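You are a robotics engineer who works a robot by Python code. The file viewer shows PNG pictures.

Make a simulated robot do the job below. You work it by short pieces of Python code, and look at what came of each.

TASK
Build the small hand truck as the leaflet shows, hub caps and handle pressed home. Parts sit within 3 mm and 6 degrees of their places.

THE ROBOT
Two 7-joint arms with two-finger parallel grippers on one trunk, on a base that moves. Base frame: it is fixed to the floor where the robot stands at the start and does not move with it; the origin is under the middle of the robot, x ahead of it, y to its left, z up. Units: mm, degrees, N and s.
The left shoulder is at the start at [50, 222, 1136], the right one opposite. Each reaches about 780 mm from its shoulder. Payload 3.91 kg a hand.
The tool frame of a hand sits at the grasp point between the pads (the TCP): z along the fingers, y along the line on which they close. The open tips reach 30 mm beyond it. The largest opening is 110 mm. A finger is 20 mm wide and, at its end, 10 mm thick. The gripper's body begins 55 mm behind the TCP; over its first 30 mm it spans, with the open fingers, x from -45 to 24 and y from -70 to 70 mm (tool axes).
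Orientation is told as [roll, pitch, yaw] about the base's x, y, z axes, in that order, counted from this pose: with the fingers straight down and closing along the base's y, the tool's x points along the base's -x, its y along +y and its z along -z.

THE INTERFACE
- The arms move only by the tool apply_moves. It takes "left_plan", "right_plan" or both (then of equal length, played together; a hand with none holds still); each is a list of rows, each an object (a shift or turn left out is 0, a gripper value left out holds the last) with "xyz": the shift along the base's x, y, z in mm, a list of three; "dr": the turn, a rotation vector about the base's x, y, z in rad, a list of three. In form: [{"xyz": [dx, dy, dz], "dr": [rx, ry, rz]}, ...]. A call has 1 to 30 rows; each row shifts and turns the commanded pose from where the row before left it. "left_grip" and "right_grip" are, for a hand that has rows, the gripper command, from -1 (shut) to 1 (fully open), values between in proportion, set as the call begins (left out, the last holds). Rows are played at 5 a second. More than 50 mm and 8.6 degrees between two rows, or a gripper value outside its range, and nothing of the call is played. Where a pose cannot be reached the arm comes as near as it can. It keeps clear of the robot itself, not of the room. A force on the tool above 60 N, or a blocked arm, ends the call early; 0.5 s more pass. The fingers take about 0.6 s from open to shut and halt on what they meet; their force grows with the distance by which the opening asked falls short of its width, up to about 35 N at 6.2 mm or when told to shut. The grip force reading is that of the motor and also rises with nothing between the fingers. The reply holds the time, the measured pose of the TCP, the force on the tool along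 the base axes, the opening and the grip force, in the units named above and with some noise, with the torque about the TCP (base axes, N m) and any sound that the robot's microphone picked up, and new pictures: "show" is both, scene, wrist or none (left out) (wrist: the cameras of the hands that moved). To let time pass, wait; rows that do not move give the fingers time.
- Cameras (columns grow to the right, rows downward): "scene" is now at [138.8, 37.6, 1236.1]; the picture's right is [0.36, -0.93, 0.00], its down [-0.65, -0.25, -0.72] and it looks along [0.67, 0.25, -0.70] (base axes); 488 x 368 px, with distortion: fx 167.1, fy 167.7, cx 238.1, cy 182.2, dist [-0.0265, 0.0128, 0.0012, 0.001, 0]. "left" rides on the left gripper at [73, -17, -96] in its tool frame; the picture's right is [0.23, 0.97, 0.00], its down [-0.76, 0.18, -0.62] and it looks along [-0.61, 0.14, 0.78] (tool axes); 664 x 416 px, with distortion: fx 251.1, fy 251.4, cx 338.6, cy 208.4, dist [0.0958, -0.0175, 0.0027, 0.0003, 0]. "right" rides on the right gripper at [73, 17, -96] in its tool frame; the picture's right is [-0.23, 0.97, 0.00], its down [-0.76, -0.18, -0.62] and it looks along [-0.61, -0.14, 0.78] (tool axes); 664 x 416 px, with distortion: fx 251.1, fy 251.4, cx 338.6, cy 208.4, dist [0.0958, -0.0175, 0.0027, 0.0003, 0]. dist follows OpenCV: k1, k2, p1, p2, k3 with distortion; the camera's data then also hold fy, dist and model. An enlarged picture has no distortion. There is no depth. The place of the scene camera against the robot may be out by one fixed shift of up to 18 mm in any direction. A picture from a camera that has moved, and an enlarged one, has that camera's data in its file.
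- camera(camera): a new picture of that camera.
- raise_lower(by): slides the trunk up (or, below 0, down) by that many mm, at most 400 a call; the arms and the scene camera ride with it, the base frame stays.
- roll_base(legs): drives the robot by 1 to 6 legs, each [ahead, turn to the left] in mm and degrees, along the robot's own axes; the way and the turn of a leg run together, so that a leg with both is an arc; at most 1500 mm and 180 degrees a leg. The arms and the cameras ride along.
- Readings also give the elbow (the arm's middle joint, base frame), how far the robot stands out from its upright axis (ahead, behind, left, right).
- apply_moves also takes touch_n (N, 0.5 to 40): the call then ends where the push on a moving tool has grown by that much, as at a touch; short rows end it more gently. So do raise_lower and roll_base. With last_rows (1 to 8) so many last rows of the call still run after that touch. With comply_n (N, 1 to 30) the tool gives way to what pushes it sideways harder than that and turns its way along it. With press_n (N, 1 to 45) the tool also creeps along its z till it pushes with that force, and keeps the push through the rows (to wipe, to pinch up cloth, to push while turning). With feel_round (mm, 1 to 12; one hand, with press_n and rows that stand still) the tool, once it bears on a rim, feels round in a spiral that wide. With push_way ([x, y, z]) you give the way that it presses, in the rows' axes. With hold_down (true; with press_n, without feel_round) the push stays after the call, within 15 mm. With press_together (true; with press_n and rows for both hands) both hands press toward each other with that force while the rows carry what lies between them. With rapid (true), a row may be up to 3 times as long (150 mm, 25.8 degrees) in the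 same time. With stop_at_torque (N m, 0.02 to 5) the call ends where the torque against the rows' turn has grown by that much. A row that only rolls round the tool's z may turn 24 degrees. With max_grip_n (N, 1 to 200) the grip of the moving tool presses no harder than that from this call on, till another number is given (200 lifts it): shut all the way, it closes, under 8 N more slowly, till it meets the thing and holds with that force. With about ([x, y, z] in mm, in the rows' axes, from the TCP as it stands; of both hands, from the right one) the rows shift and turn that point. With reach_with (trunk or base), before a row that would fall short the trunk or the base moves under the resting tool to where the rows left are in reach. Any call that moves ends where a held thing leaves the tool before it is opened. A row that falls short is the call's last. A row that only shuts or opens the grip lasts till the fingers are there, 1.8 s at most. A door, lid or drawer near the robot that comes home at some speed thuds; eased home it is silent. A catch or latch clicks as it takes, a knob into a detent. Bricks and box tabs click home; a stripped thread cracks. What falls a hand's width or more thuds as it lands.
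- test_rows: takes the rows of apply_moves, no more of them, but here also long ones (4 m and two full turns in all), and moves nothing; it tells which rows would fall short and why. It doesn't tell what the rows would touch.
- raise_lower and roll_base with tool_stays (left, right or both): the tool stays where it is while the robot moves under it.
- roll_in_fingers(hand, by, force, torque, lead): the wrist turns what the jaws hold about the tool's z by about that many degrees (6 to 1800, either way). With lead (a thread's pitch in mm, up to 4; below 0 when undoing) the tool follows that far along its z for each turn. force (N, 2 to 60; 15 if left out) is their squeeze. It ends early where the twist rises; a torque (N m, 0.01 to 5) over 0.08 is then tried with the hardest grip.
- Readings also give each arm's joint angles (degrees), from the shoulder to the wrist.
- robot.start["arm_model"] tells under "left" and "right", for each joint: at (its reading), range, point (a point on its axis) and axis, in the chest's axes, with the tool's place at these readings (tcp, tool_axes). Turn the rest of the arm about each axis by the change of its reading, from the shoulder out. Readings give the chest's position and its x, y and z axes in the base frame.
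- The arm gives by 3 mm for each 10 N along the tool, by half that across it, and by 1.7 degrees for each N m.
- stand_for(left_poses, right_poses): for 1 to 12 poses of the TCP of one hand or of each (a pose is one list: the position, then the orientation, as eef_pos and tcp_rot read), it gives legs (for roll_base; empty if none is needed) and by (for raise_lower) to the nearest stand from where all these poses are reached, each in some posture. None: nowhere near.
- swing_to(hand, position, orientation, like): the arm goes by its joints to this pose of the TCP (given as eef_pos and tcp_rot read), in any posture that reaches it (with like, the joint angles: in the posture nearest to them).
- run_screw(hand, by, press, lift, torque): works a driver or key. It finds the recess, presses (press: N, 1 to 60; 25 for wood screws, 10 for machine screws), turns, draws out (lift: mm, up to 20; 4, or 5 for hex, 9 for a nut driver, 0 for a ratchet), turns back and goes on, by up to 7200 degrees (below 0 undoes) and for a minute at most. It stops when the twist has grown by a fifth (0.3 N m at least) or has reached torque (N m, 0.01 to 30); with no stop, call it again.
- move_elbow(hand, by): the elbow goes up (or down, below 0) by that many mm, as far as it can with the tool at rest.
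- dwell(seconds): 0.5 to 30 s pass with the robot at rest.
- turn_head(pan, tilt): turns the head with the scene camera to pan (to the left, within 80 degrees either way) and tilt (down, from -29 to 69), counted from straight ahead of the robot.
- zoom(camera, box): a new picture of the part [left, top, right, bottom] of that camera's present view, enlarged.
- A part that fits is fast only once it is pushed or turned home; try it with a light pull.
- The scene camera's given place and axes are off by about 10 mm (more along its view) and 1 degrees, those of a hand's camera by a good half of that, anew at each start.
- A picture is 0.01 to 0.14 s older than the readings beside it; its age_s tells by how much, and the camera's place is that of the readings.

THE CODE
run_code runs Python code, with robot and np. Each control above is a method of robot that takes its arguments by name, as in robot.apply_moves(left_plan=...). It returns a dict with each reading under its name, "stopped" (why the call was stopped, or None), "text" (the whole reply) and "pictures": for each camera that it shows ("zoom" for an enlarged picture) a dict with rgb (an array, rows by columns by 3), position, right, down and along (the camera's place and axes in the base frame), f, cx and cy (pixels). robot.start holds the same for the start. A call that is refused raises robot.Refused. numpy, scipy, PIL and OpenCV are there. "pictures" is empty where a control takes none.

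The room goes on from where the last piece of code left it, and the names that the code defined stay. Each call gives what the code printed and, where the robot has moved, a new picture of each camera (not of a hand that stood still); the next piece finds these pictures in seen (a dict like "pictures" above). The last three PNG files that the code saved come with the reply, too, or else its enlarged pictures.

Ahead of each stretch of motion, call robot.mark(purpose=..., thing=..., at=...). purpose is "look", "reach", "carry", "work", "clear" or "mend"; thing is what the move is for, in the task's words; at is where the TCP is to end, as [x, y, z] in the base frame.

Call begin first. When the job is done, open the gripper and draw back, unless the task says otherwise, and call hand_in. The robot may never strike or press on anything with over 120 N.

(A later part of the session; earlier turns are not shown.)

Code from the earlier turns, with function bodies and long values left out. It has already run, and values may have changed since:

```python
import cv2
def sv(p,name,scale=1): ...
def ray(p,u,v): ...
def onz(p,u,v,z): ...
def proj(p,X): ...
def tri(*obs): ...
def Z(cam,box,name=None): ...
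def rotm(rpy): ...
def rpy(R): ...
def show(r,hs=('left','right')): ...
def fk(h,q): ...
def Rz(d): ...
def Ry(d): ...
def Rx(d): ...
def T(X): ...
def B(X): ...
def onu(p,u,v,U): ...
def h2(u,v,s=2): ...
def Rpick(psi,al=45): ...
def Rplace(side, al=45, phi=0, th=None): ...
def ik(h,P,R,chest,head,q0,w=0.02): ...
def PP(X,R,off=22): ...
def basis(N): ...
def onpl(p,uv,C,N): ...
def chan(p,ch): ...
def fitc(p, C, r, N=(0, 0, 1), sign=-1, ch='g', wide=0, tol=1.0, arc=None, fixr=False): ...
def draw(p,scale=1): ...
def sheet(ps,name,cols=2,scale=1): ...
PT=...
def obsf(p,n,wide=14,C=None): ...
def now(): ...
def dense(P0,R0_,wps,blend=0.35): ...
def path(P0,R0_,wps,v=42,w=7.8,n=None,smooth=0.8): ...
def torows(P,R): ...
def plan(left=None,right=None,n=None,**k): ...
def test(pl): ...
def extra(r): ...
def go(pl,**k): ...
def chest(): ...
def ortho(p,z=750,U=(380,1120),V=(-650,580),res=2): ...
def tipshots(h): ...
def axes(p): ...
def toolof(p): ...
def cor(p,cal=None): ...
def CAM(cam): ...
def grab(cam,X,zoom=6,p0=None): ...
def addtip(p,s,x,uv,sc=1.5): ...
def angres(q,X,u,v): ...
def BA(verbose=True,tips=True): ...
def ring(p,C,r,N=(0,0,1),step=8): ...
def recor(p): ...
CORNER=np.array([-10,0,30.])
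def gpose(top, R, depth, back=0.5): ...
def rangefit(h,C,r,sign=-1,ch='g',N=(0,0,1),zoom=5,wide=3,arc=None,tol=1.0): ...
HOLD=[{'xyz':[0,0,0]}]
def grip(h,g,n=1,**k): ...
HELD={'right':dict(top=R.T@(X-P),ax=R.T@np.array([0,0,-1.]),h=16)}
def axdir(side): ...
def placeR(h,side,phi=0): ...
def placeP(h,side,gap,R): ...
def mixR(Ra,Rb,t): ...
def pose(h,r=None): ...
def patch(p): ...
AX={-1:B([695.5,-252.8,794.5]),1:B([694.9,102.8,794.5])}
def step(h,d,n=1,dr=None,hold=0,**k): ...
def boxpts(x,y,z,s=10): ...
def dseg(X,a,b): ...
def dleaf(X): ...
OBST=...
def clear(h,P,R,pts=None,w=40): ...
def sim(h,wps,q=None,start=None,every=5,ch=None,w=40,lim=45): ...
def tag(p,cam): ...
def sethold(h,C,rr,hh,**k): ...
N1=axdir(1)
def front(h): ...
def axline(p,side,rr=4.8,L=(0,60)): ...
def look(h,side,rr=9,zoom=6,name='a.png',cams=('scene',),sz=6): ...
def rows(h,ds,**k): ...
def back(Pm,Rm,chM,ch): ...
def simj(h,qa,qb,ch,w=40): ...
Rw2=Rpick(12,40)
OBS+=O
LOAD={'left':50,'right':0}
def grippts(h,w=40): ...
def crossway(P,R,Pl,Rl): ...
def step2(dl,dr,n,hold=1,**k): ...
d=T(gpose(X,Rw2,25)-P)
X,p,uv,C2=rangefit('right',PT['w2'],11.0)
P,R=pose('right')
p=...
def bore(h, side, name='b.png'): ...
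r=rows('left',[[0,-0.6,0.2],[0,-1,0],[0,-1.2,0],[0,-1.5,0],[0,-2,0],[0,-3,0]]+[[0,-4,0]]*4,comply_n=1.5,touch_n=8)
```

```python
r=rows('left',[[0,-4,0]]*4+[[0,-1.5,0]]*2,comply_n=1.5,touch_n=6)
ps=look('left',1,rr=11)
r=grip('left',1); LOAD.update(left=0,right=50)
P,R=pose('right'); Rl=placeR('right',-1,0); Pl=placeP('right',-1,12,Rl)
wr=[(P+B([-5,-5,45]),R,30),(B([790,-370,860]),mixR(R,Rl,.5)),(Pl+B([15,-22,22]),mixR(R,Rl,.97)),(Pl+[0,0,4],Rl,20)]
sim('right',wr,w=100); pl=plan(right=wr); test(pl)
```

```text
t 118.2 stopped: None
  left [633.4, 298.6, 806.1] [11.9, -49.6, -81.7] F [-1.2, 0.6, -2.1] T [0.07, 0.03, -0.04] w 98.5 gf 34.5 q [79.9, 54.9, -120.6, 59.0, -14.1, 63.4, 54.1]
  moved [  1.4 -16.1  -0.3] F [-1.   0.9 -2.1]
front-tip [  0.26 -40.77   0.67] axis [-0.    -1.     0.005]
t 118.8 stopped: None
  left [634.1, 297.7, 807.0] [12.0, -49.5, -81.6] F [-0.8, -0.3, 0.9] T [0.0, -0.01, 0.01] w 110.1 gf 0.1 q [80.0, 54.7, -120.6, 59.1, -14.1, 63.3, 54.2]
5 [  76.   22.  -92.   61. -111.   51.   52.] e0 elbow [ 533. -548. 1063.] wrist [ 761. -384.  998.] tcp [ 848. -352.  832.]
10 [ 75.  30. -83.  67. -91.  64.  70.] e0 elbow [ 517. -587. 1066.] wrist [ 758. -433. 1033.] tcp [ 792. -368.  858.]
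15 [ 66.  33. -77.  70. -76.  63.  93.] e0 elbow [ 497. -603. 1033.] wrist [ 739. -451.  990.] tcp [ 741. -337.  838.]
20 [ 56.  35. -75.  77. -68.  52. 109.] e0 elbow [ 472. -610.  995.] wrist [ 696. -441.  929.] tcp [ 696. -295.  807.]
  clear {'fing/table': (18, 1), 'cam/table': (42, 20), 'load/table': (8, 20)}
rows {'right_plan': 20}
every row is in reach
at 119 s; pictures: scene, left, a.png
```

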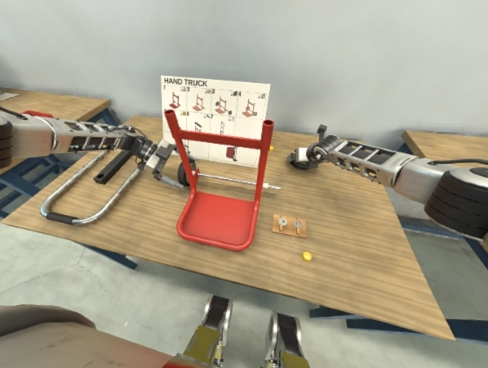

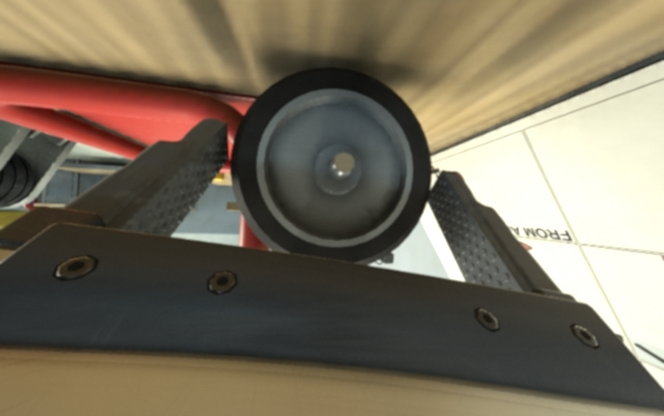

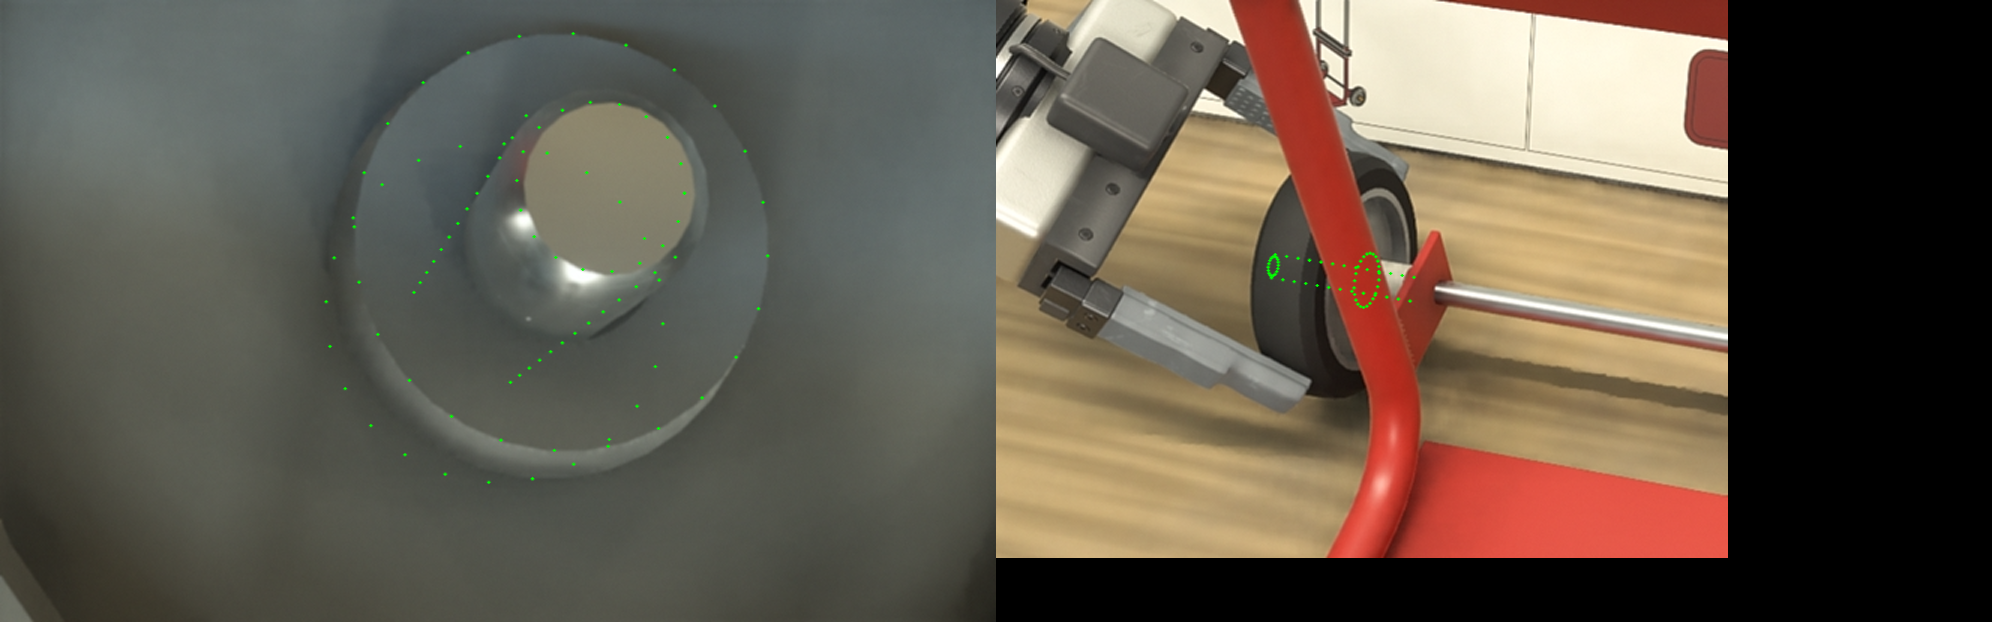

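```python
robot.mark(purpose='carry',thing='second wheel',at=list(placeP('right',-1,-44,Rl).round()))
r=go(pl)
ps=look('right',-1,rr=11); q=bore('right',-1)
```

```text
t 123.3 stopped: None
  right [750.0, -74.9, 806.8] [-0.2, -50.1, 107.2] F [-0.1, 0.4, -2.0] T [-0.08, -0.01, 0.01] w 98.8 gf 34.7 q [56.3, 35.3, -75.7, 77.2, -67.5, 51.4, 109.0]
front-tip [ -1.85 -11.58   4.03] axis [0.003 1.    0.   ]
px per mm [1, 0, 0] [-36.3   7.2]
px per mm [0, 0, 1] [ 6.8 36.8]
at 123 s; pictures: scene, right, a.png, b.png
```

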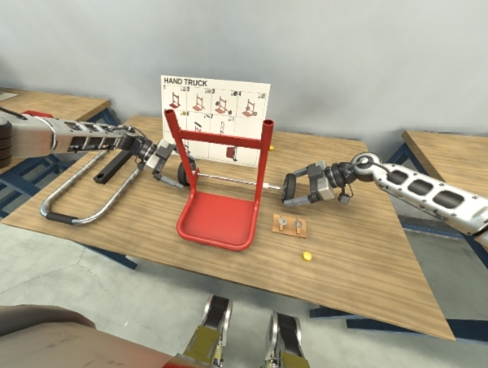

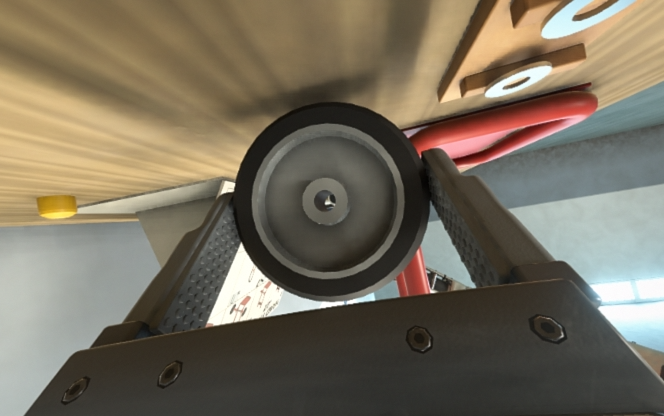

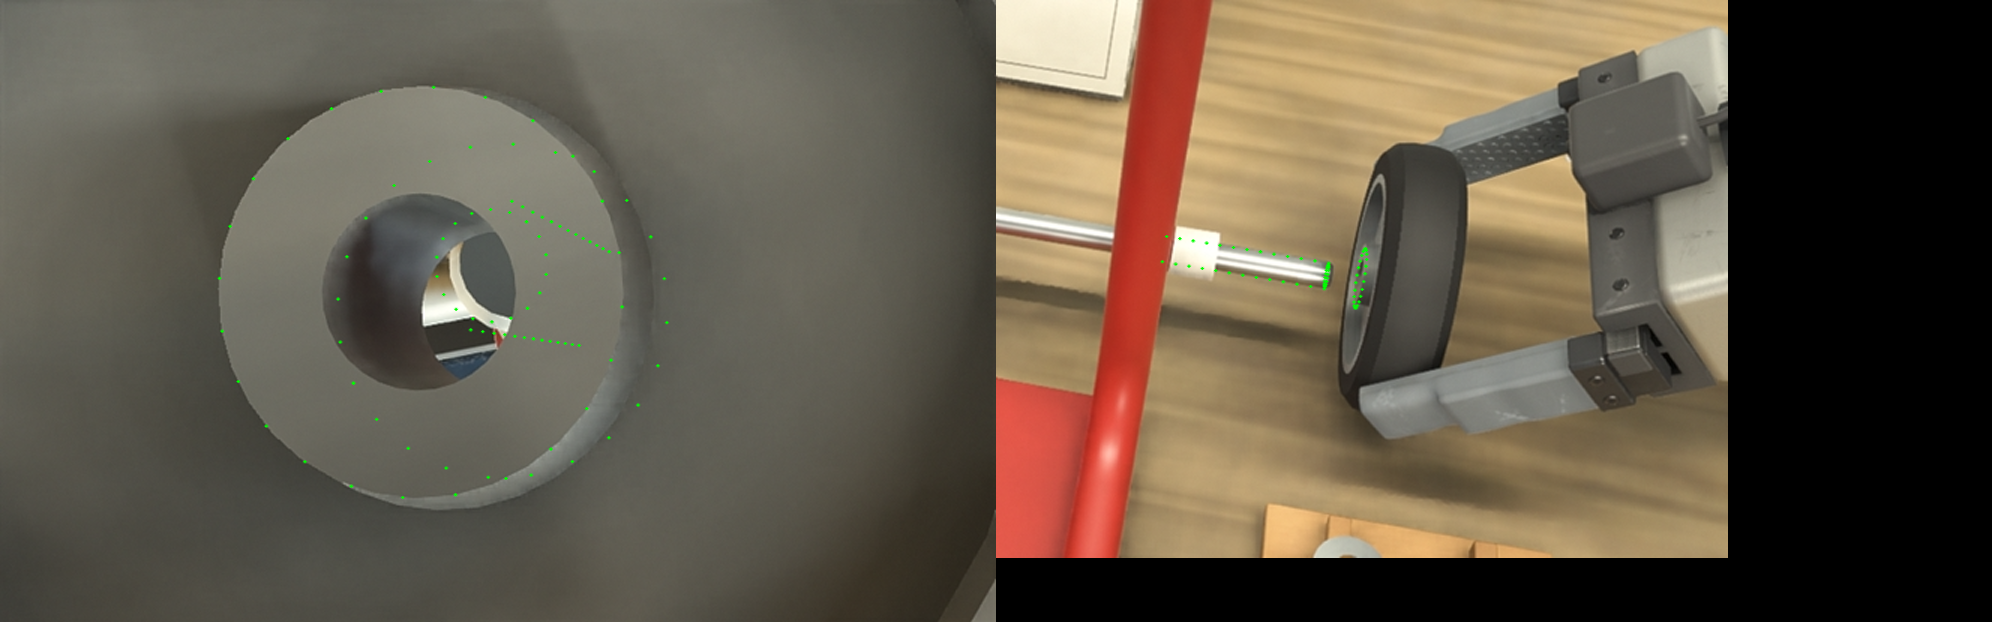

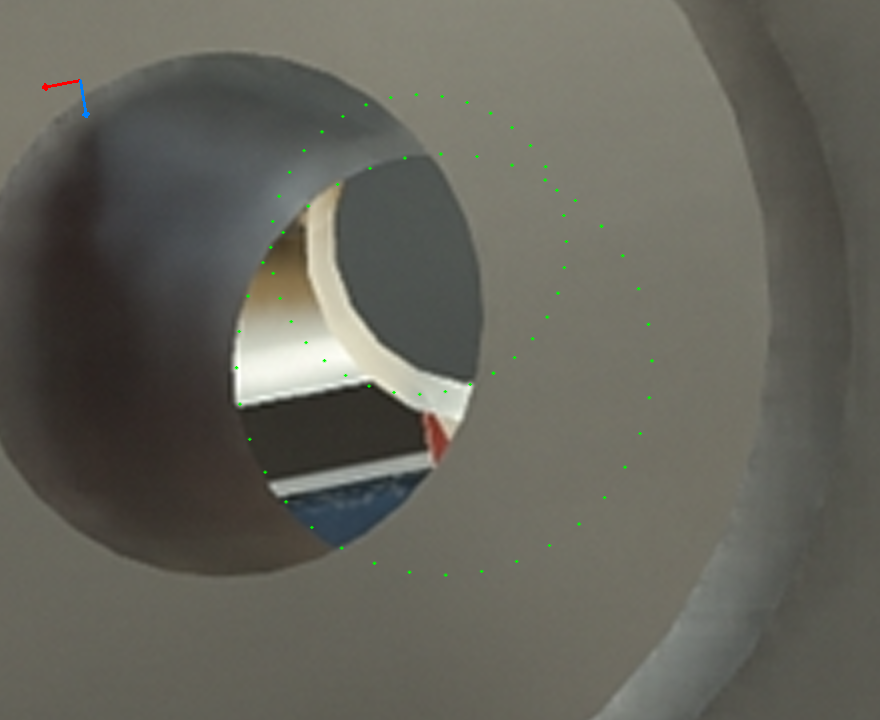

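```python
AX[-1]=AX[-1]+B([-1.75,-1.0,0.1])
r=step('right',[-1.0,6.5,-3.7],3,hold=1)
ps=look('right',-1,rr=11); q=bore('right',-1)
```

```text
t 124.2 stopped: None
  right [747.8, -69.3, 804.0] [-0.1, -50.0, 107.3] F [0.7, -0.1, -1.6] T [-0.04, 0.03, 0.03] w 98.8 gf 35.4 q [56.1, 34.5, -76.1, 77.0, -68.0, 50.7, 109.5]
  moved [-0.4  6.  -2.8] F [ 0.6 -0.3 -1.6]
front-tip [-0.64 -4.6   1.07] axis [ 0.     1.    -0.002]
px per mm [1, 0, 0] [-38.    7.5]
px per mm [0, 0, 1] [ 7.2 38.5]
at 124 s; pictures: scene, right, a.png, b.png
```

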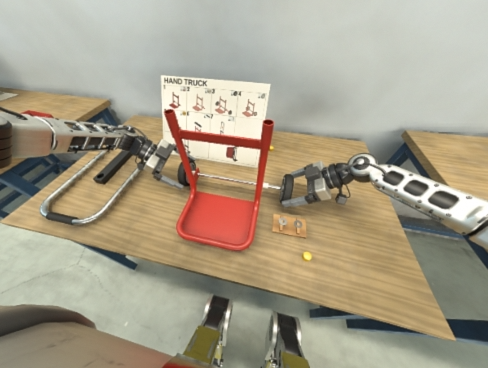

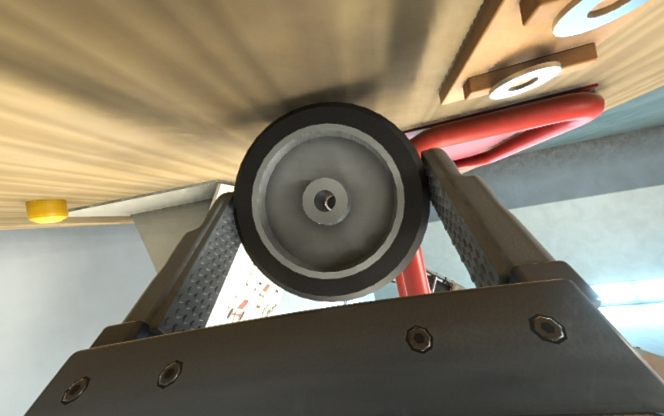

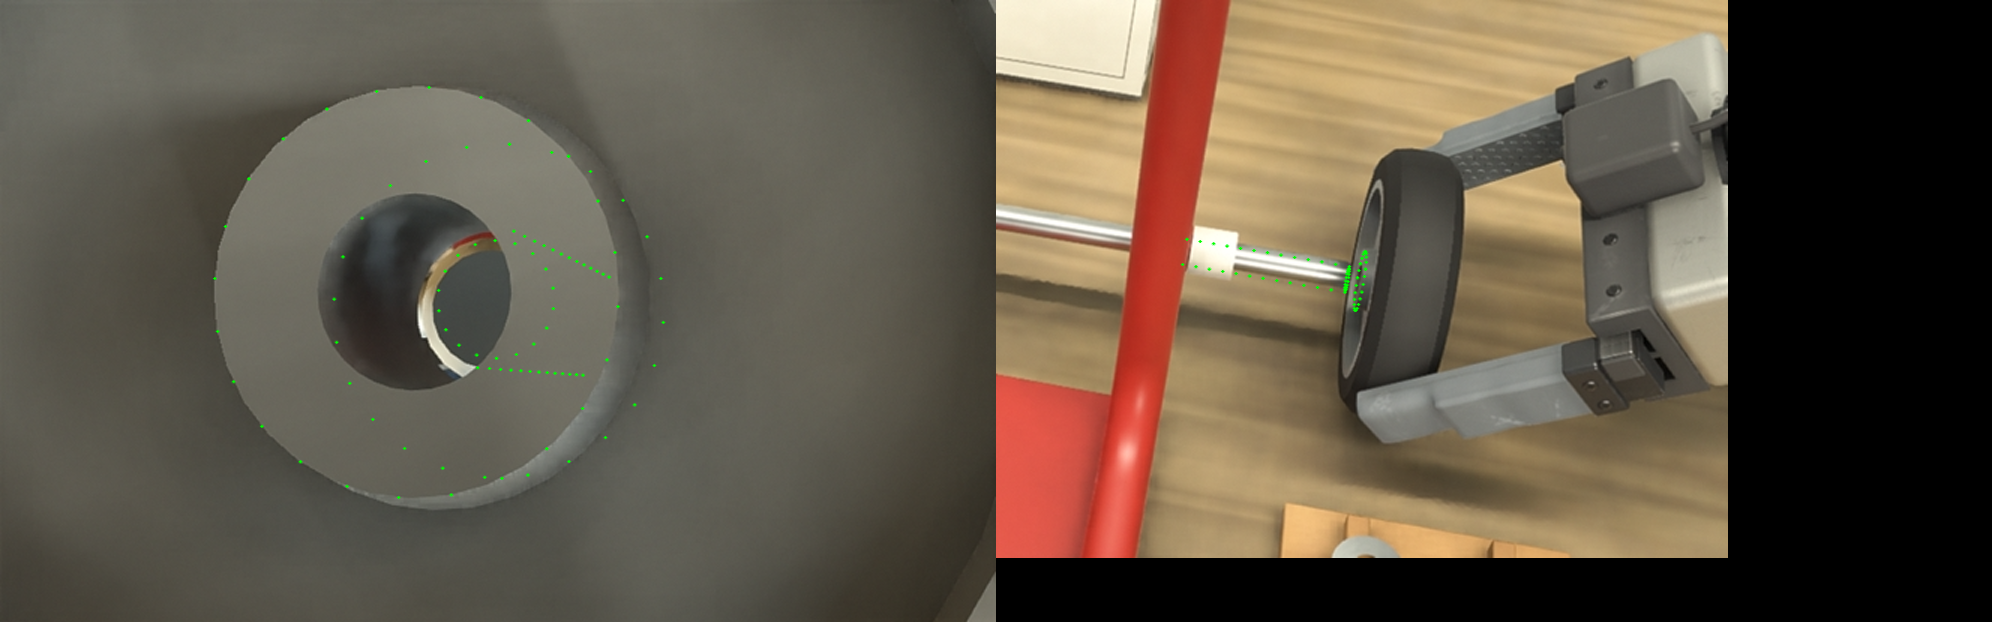

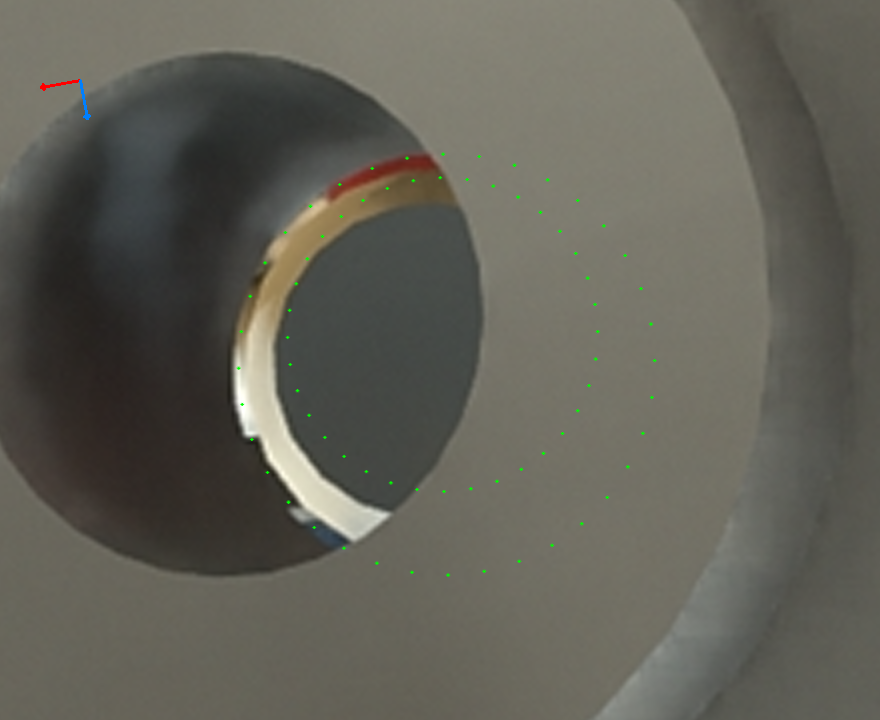

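```python
AX[-1]=AX[-1]+B([0.4,0,0.5])
r=step('right',[0.85,2.8,-0.35],2,hold=1)
ps=look('right',-1,rr=11); q=bore('right',-1)
```

```text
t 124.9 stopped: None
  right [749.2, -66.7, 802.9] [-0.1, -50.0, 107.3] F [-1.1, 0.0, -1.6] T [-0.04, -0.03, 0.01] w 98.8 gf 35.1 q [56.2, 34.0, -76.2, 76.4, -68.0, 50.7, 109.3]
  moved [ 2.1  2.1 -1.1] F [-1.1  0.3 -1.6]
front-tip [ 1.07 -2.53 -0.53] axis [ 0.     1.    -0.002]
px per mm [1, 0, 0] [-39.3   7.6]
px per mm [0, 0, 1] [ 7.4 39.7]
at 125 s; pictures: scene, a.png, b.png
```

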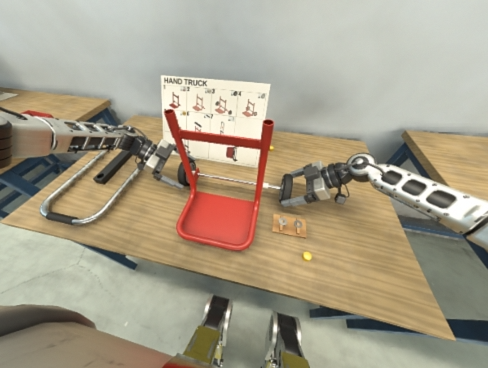

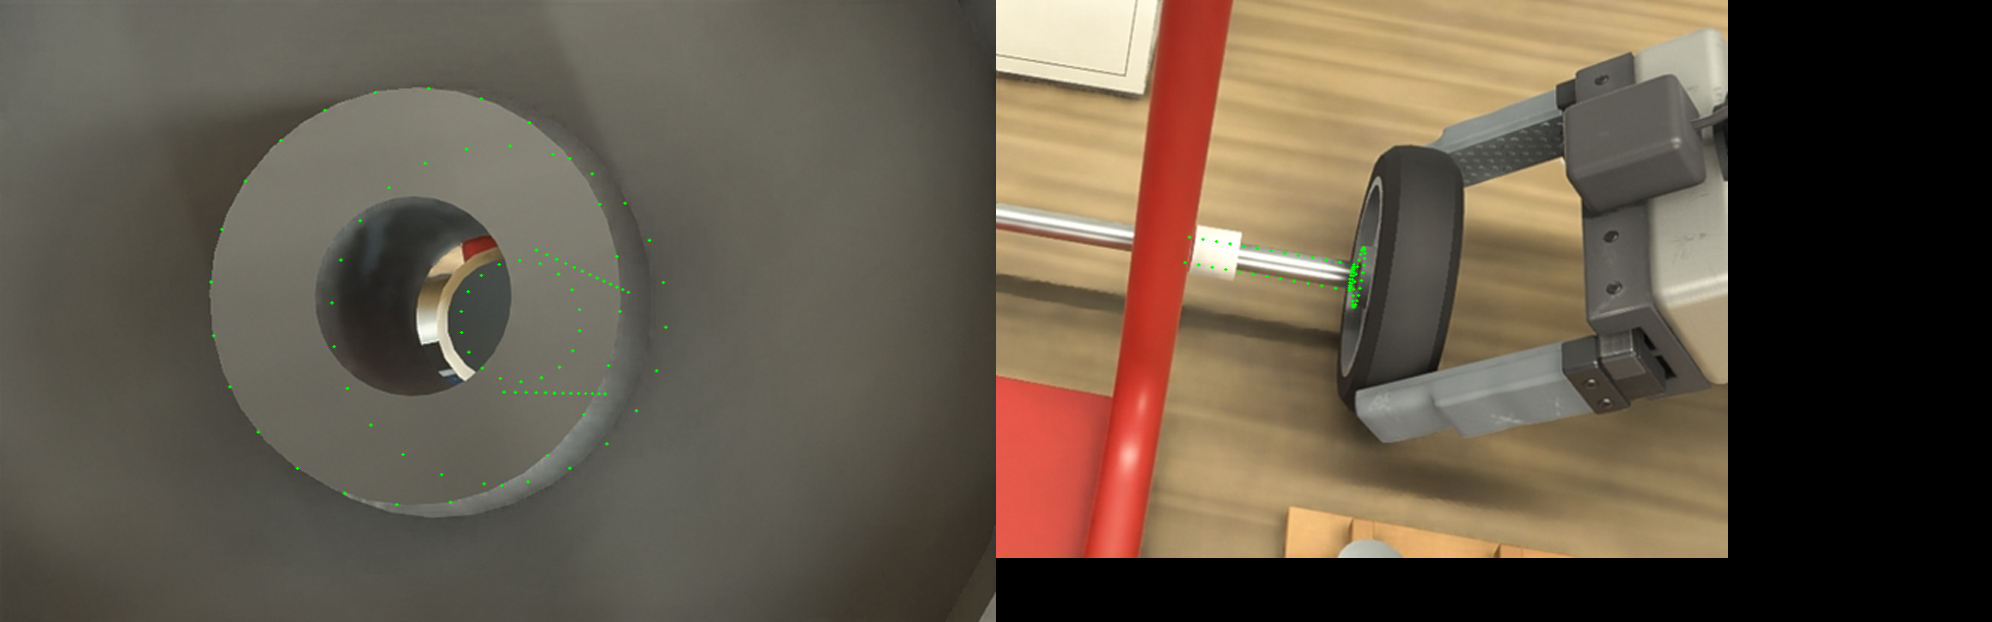

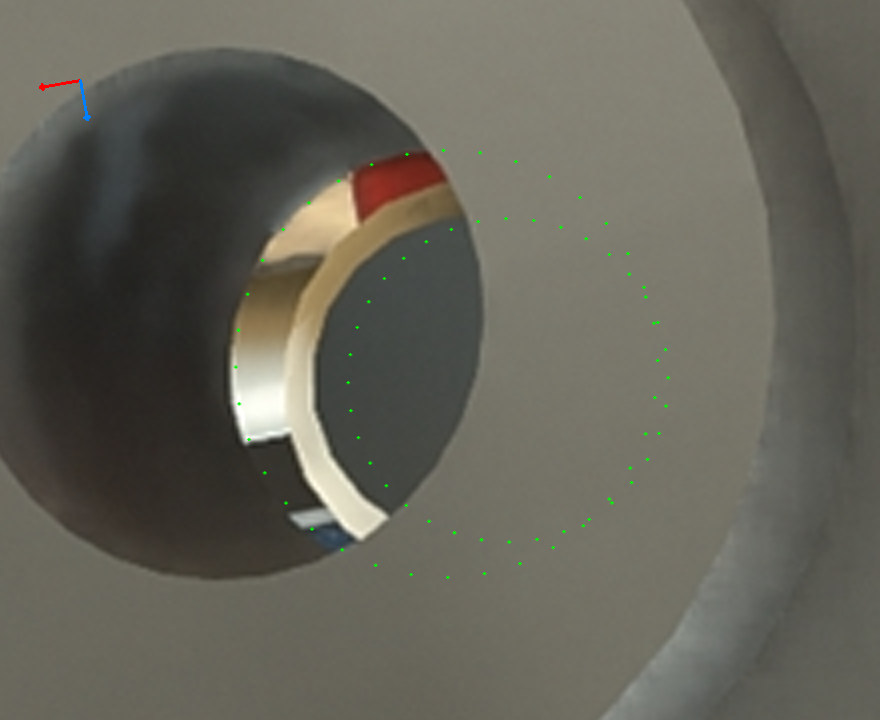

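```python
r=rows('right',[[-0.2,1.0,0.2],[0,1,0],[0,1.2,0],[0,1.5,0],[0,2,0],[0,3,0]]+[[0,4,0]]*6,comply_n=1.5,touch_n=8)
ps=look('right',-1,rr=11)
```

```text
t 127.8 stopped: None
  right [738.8, -34.0, 802.9] [-0.1, -50.0, 107.3] F [-0.7, -1.1, -2.1] T [-0.08, 0.0, 0.02] w 98.8 gf 35.3 q [57.3, 29.7, -77.8, 75.5, -70.3, 48.4, 113.2]
  moved [-0.2 34.3  0. ] F [-1.  -0.8 -2.1]
front-tip [ 0.86 31.78 -0.53] axis [ 0.     1.    -0.002]
at 128 s; pictures: scene, right, a.png
```

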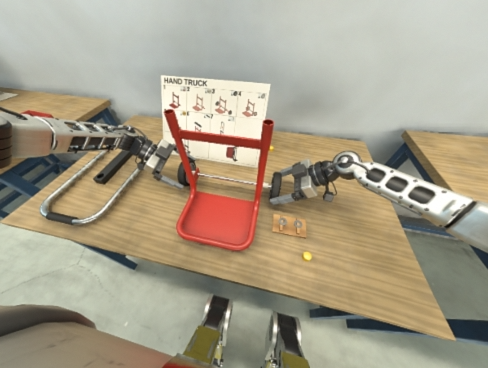

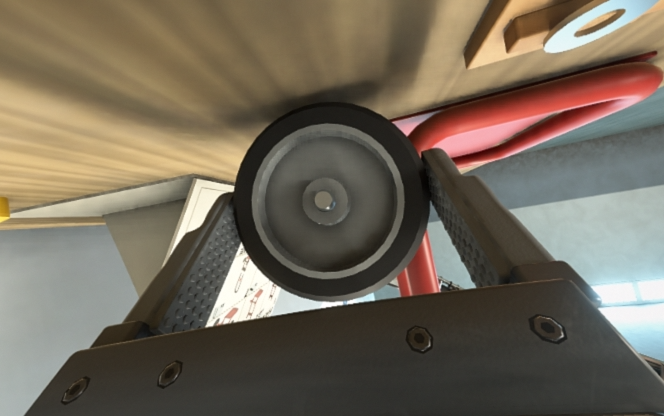

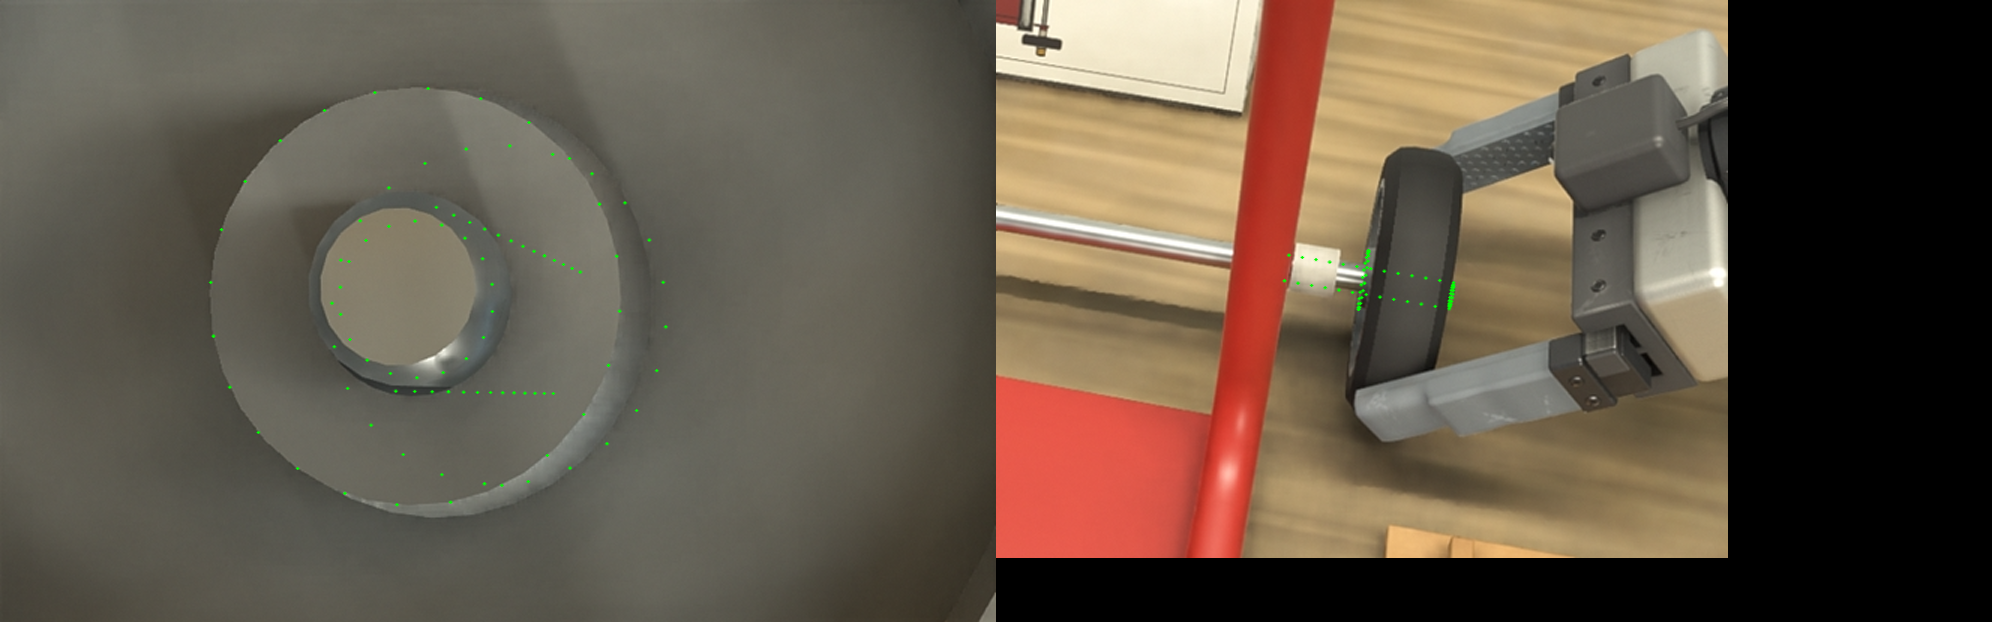

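```python
r=rows('right',[[0,3,0]]*3+[[0,1.5,0]]*3,comply_n=1.5,touch_n=5)
ps=look('right',-1,rr=11)
robot.mark(purpose='clear',thing='wheels',at=list((pose('right')[0]+B([0,-60,60])).round()))
r=grip('right',1); LOAD['right']=0
def endshots():
    ps=[]
    for h,side in (('left',1),('right',-1)):
        p=grab(h,AX[side],5); ring(p,AX[side],4,axdir(side),20); ring(p,AX[side]+axdir(side)*15,11,axdir(side),20); ps.append(p)
    s0=CAM('scene')
    for X in (B([648,-182,1046]),B([648,34,1046])):
        p=grab('scene',X,p0=s0); C,r_,uv,qq=fitc(p,X,9.6,sign=1,ch='R',wide=12); print('socket',T(C),r_); ps.append(p)
    sheet(ps,'b.png',2,1.5); return ps
ps=endshots()
```

```text
>> stopped in row 6 (right hand): the force on the tool changed by as much as was asked; the commanded pose now lies on the row's line, as far along as the tool got
t 129.6 stopped: stopped in row 6 (right hand): the force on the tool changed by as much as was asked; the commanded pose now lies on the row's line, as far along as the tool got
  right [737.0, -23.8, 803.5] [-0.1, -49.8, 107.5] F [0.3, 0.3, -1.8] T [-0.04, -0.03, 0.0] w 98.8 gf 35.2 q [57.7, 28.2, -78.4, 75.0, -71.0, 47.9, 114.3]
  moved [ 1.3 10.3  0.6] F [ 0.4  0.2 -1.8]
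front-tip [ 2.07 42.02 -0.03] axis [-0.003  1.    -0.005]
t 129.9 stopped: None
  right [736.9, -23.5, 803.8] [-0.2, -49.8, 107.5] F [-0.6, 0.2, 0.0] T [-0.01, -0.01, 0.0] w 110.0 gf 0.0 q [57.7, 28.2, -78.4, 74.9, -71.0, 47.9, 114.3]
socket [ 649.125 -185.31  1046.   ] 9.635304783554005
socket [ 648.423   33.871 1046.   ] 9.663365961885214
at 130 s; pictures: scene, right, a.png, b.png
```

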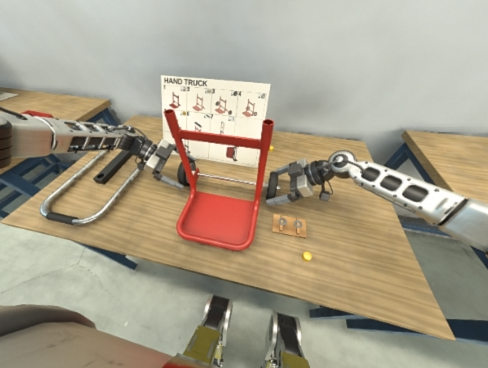

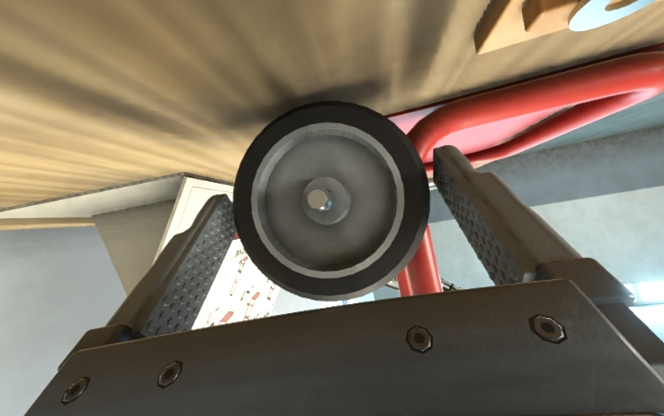

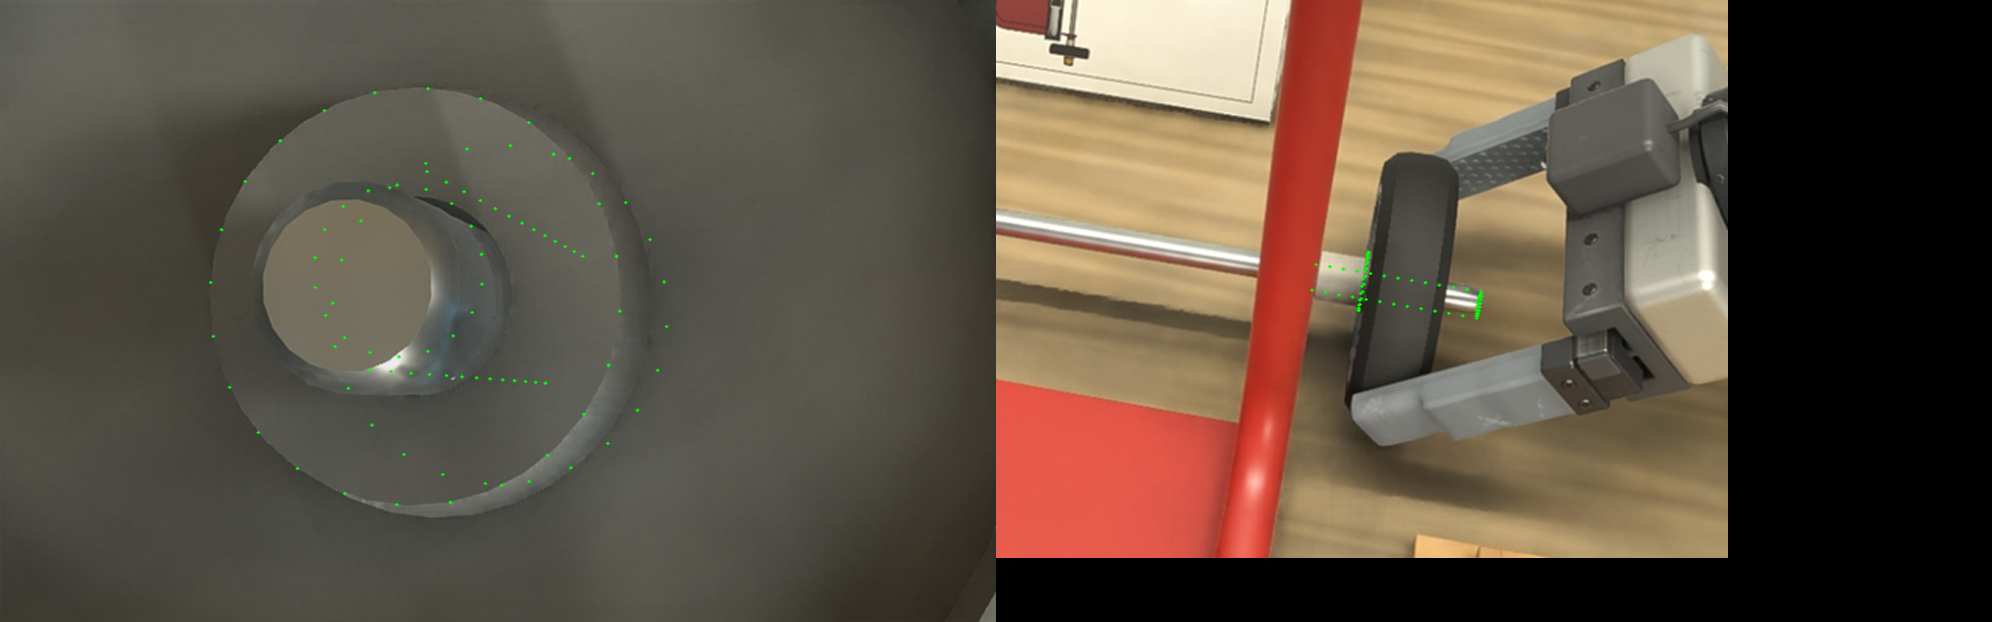

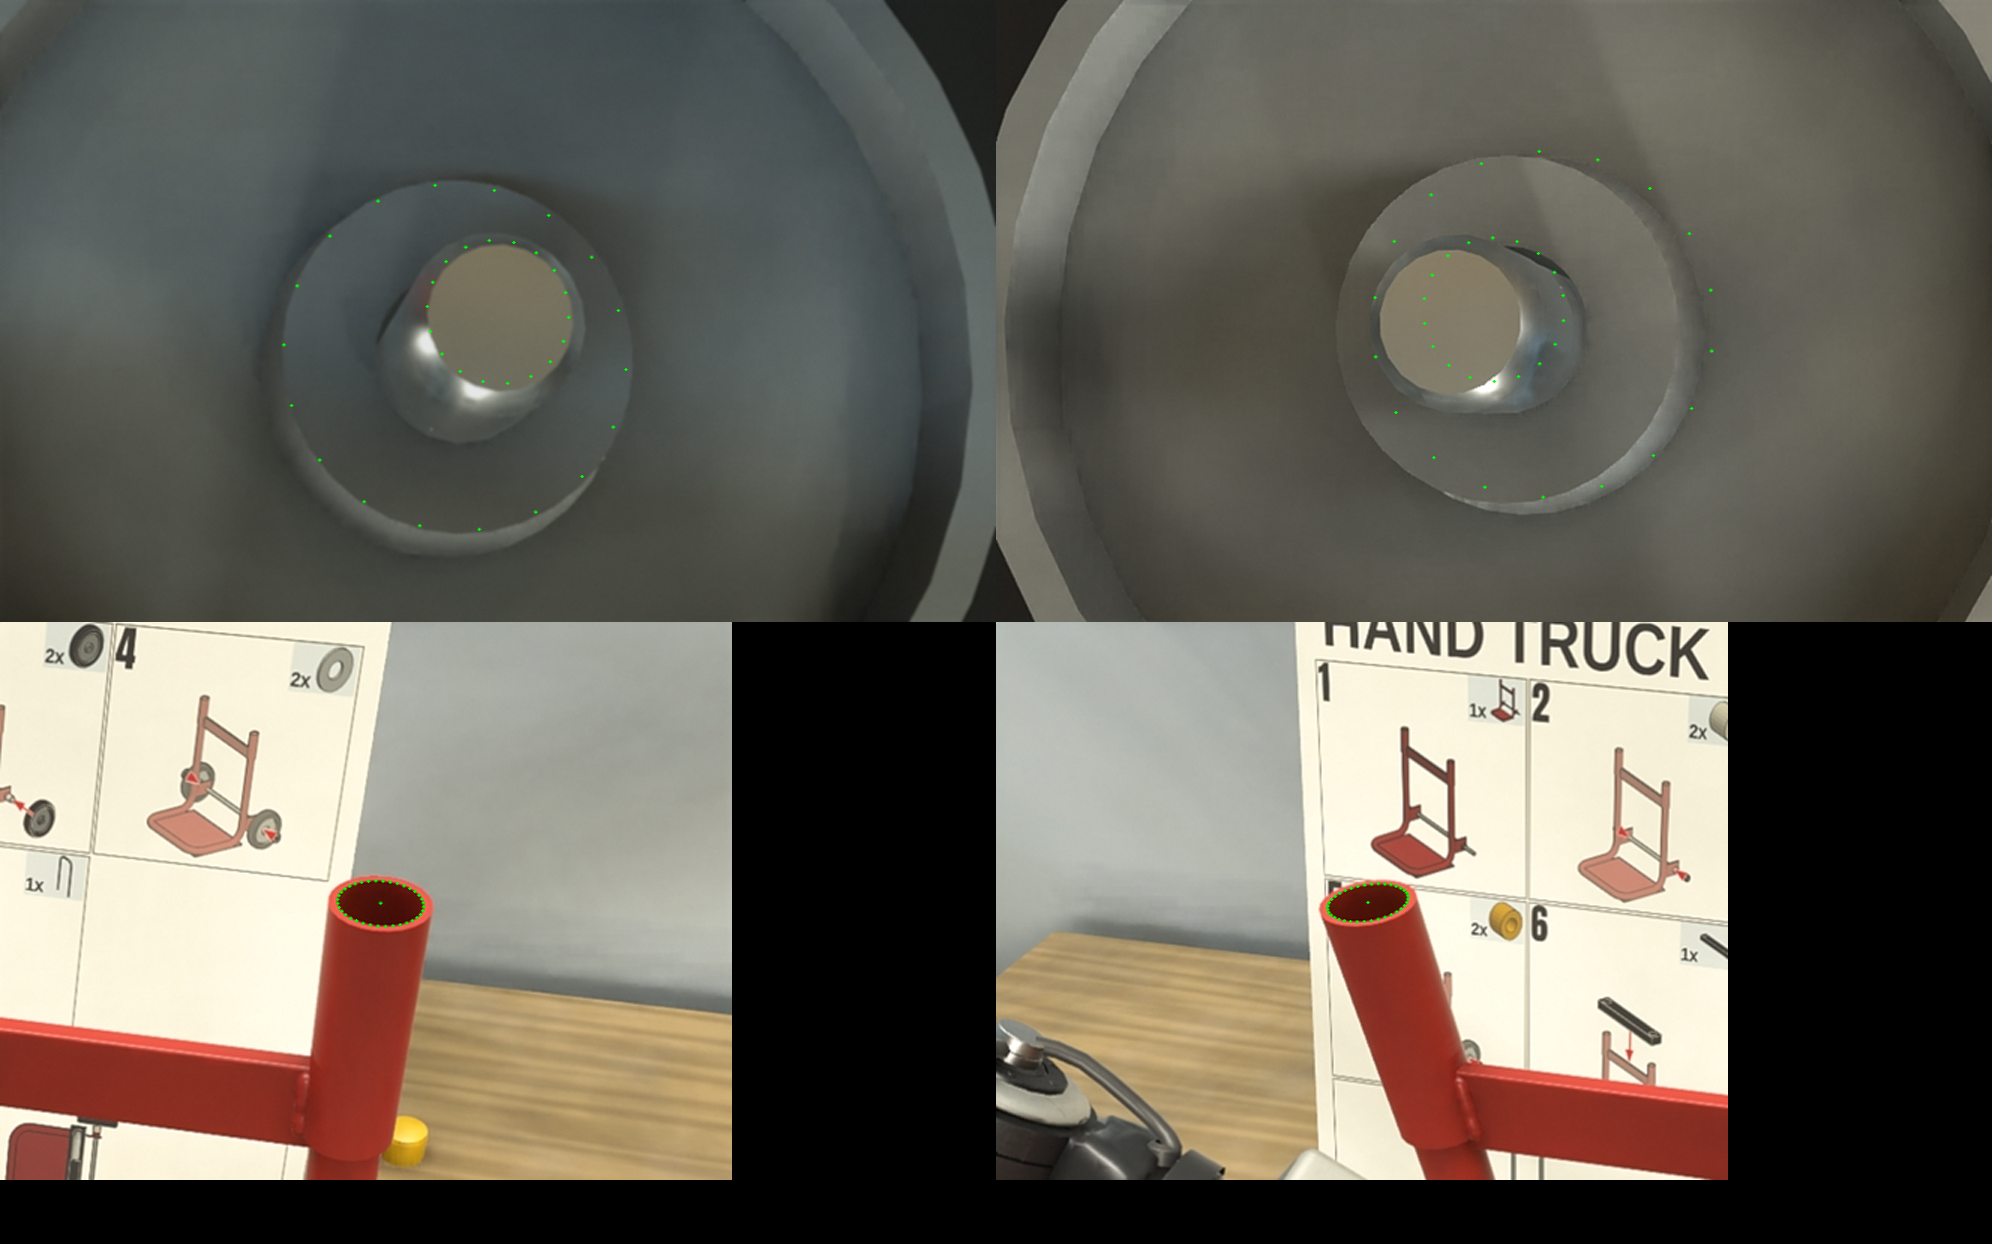

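```python
AX[1]=onpl(ps[0],h2(500,318,1.5),AX[1],N1)[0]; AX[-1]=onpl(ps[1],h2(454,322,1.5),AX[-1],N1)[0]; print(T(AX[1]),T(AX[-1])); AX[-1]=B([696,-253.3,792.9])
def dwheel(X):
    rad=np.maximum(0,np.hypot(X[:,0]-695,X[:,2]-793)-50)
    return np.minimum(np.hypot(rad,np.maximum(0,abs(X[:,1]+225.5)-14)),np.hypot(rad,np.maximum(0,abs(X[:,1]-76.5)-14)))
OBST['wheel']=dwheel
P,R=pose('right'); Rk=Rpick(32,45); Pg=gpose(PT['wa1'],Rk,6,0)
w1=[(P+B([-3,-45,20]),R,30)]; w2=[(B([650,-345,855]),mixR(R,Rk,.4)),(Pg+B([0,-12,55]),Rk),(Pg+[0,0,20],Rk,22)]
q=sim('right',w1,w=110); sim('right',w2,q,w1[0][:2],w=37); test(plan(right=w1+w2))
```

```text
[694.832 104.501 793.558] [ 696.891 -253.486  793.436]
3 [ 58.  36. -76.  80. -69.  51. 113.] e0 elbow [ 475. -611. 1004.] wrist [ 693. -432.  946.] tcp [ 694. -287.  824.]
  clear {'fing/table': (43, 1), 'fing/frame': (30, 1), 'fing/wheel': (4, 1), 'body/wheel': (43, 1)}
5 [ 64.  44. -81.  95. -84.  54. 100.] e0 elbow [ 464. -645. 1037.] wrist [ 659. -437.  995.] tcp [ 667. -322.  843.]
10 [  68.   49.  -86.  112. -108.   55.   90.] e0 elbow [ 453. -665. 1056.] wrist [ 596. -417. 1017.] tcp [ 637. -335.  851.]
15 [  67.   46.  -94.  125. -142.   58.   84.] e0 elbow [ 459. -655. 1046.] wrist [ 523. -378.  999.] tcp [ 607. -311.  843.]
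19 [  39.   43.  -75.  129. -164.   65.   54.] e6 elbow [ 408. -643.  959.] wrist [ 478. -363.  969.] tcp [ 585. -291.  829.]
20 [  33.   41.  -70.  126. -164.   64.   47.] e12 elbow [ 393. -634.  938.] wrist [ 483. -360.  954.] tcp [ 585. -284.  811.]
21 [  30.   39.  -68.  124. -164.   63.   44.] e15 elbow [ 385. -628.  928.] wrist [ 486. -358.  945.] tcp [ 585. -280.  801.]
  clear {'fing/table': (34, 21), 'fing/wheel': (21, 1)}
rows {'right_plan': 23}
right hand would fall short: row 21, 22, 23 (row 21: joint 5 at its end (1 is at the shoulder); short by 6.0 mm and 3.0 degrees; another posture of the arm reaches the last pose; with reach_with the robot looks for a place from which the rows are in reach)
at 130 s; pictures: scene
```

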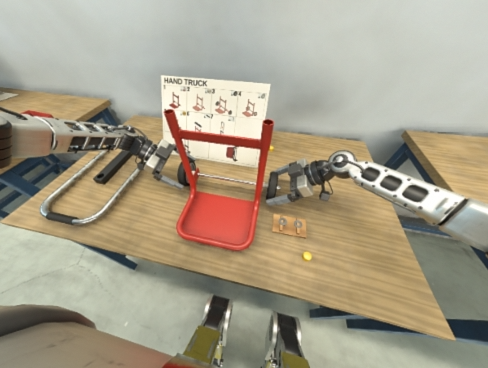

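```python
for h,sg,q0 in (('right',1,[68,45,-94,120,-140,55,70]),('left',-1,[80,15,-112,110,-140,45,60])):
  for n in ('wa1','wa2'):
    for psi,al in ((40,45),(45,40),(40,38),(30,35),(20,30)):
        Rk=Rpick(sg*psi,al); Pg=gpose(PT[n],Rk,6,0); q,e,pts=ik(h,Pg,Rk,*chest(),q0)
        print(h,n,psi,al,q.round(),round(e),T(pts[3]).round(),{k:round(v) for k,v in clear(h,Pg,Rk,pts,37).items() if v<45 and 'table' not in k})
```

```text
right wa1 40 45 [  10.   32.  -48.  121. -164.   57.   18.] 0 [ 314. -600.  880.] {}
right wa1 45 40 [  62.   42. -103.  119. -160.   47.   58.] 0 [ 461. -638. 1018.] {}
right wa1 40 38 [  62.   40. -103.  120. -160.   53.   62.] 0 [ 467. -630. 1015.] {}
right wa1 30 35 [  61.   36. -102.  119. -159.   63.   71.] 0 [ 477. -611. 1008.] {}
right wa1 20 30 [  62.   31. -100.  117. -153.   72.   78.] 0 [ 491. -590. 1007.] {'fing/wheel': 45}
right wa2 40 45 [  31.   51.  -73.  122. -164.   45.   42.] 0 [ 367. -673.  964.] {}
right wa2 45 40 [  62.   51. -104.  121. -158.   41.   54.] 0 [ 435. -672. 1035.] {}
right wa2 40 38 [  62.   49. -103.  122. -159.   47.   58.] 0 [ 440. -665. 1030.] {}
right wa2 30 35 [  61.   45. -102.  122. -159.   58.   68.] 0 [ 452. -650. 1022.] {}
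right wa2 20 30 [  62.   40. -101.  121. -153.   68.   75.] 0 [ 468. -630. 1019.] {}
left wa1 40 45 [  63.   25. -105.  113. -164.   57.   71.] 13 [ 503.   99. 1001.] {'fing/wheel': 28, 'body/frame': 25, 'body/wheel': 45}
left wa1 45 40 [  70.   23. -111.  112. -160.   52.   72.] 0 [ 519.   92. 1028.] {'fing/wheel': 26, 'body/frame': 18, 'body/wheel': 34}
left wa1 40 38 [  70.   21. -111.  112. -158.   57.   76.] 0 [ 524.   80. 1030.] {'fing/wheel': 26, 'body/frame': 21, 'body/wheel': 38}
left wa1 30 35 [  70.   17. -110.  110. -154.   66.   84.] 0 [ 530.   58. 1029.] {'fing/wheel': 28, 'body/frame': 28}
left wa1 20 30 [  72.   12. -109.  107. -146.   72.   91.] 0 [ 537.   35. 1036.] {'fing/wheel': 30, 'body/frame': 33, 'elbow/frame': 44}
left wa2 40 45 [  85.    4. -129.  107. -164.   54.  105.] 6 [ 554.   -6. 1093.] {'body/wheel': 41}
left wa2 45 40 [  69.   15. -111.  106. -158.   54.   73.] 0 [ 530.   47. 1024.] {'body/wheel': 33}
left wa2 40 38 [  70.   12. -110.  105. -155.   59.   77.] 0 [ 533.   35. 1026.] {'body/wheel': 37}
left wa2 30 35 [  70.    8. -110.  103. -152.   67.   85.] 0 [ 536.   13. 1026.] {'body/wheel': 44}
left wa2 20 30 [  72.    4. -109.   99. -143.   72.   91.] 0 [ 539.  -10. 1033.] {}
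at 130 s; pictures: none, as the robot has not moved
```

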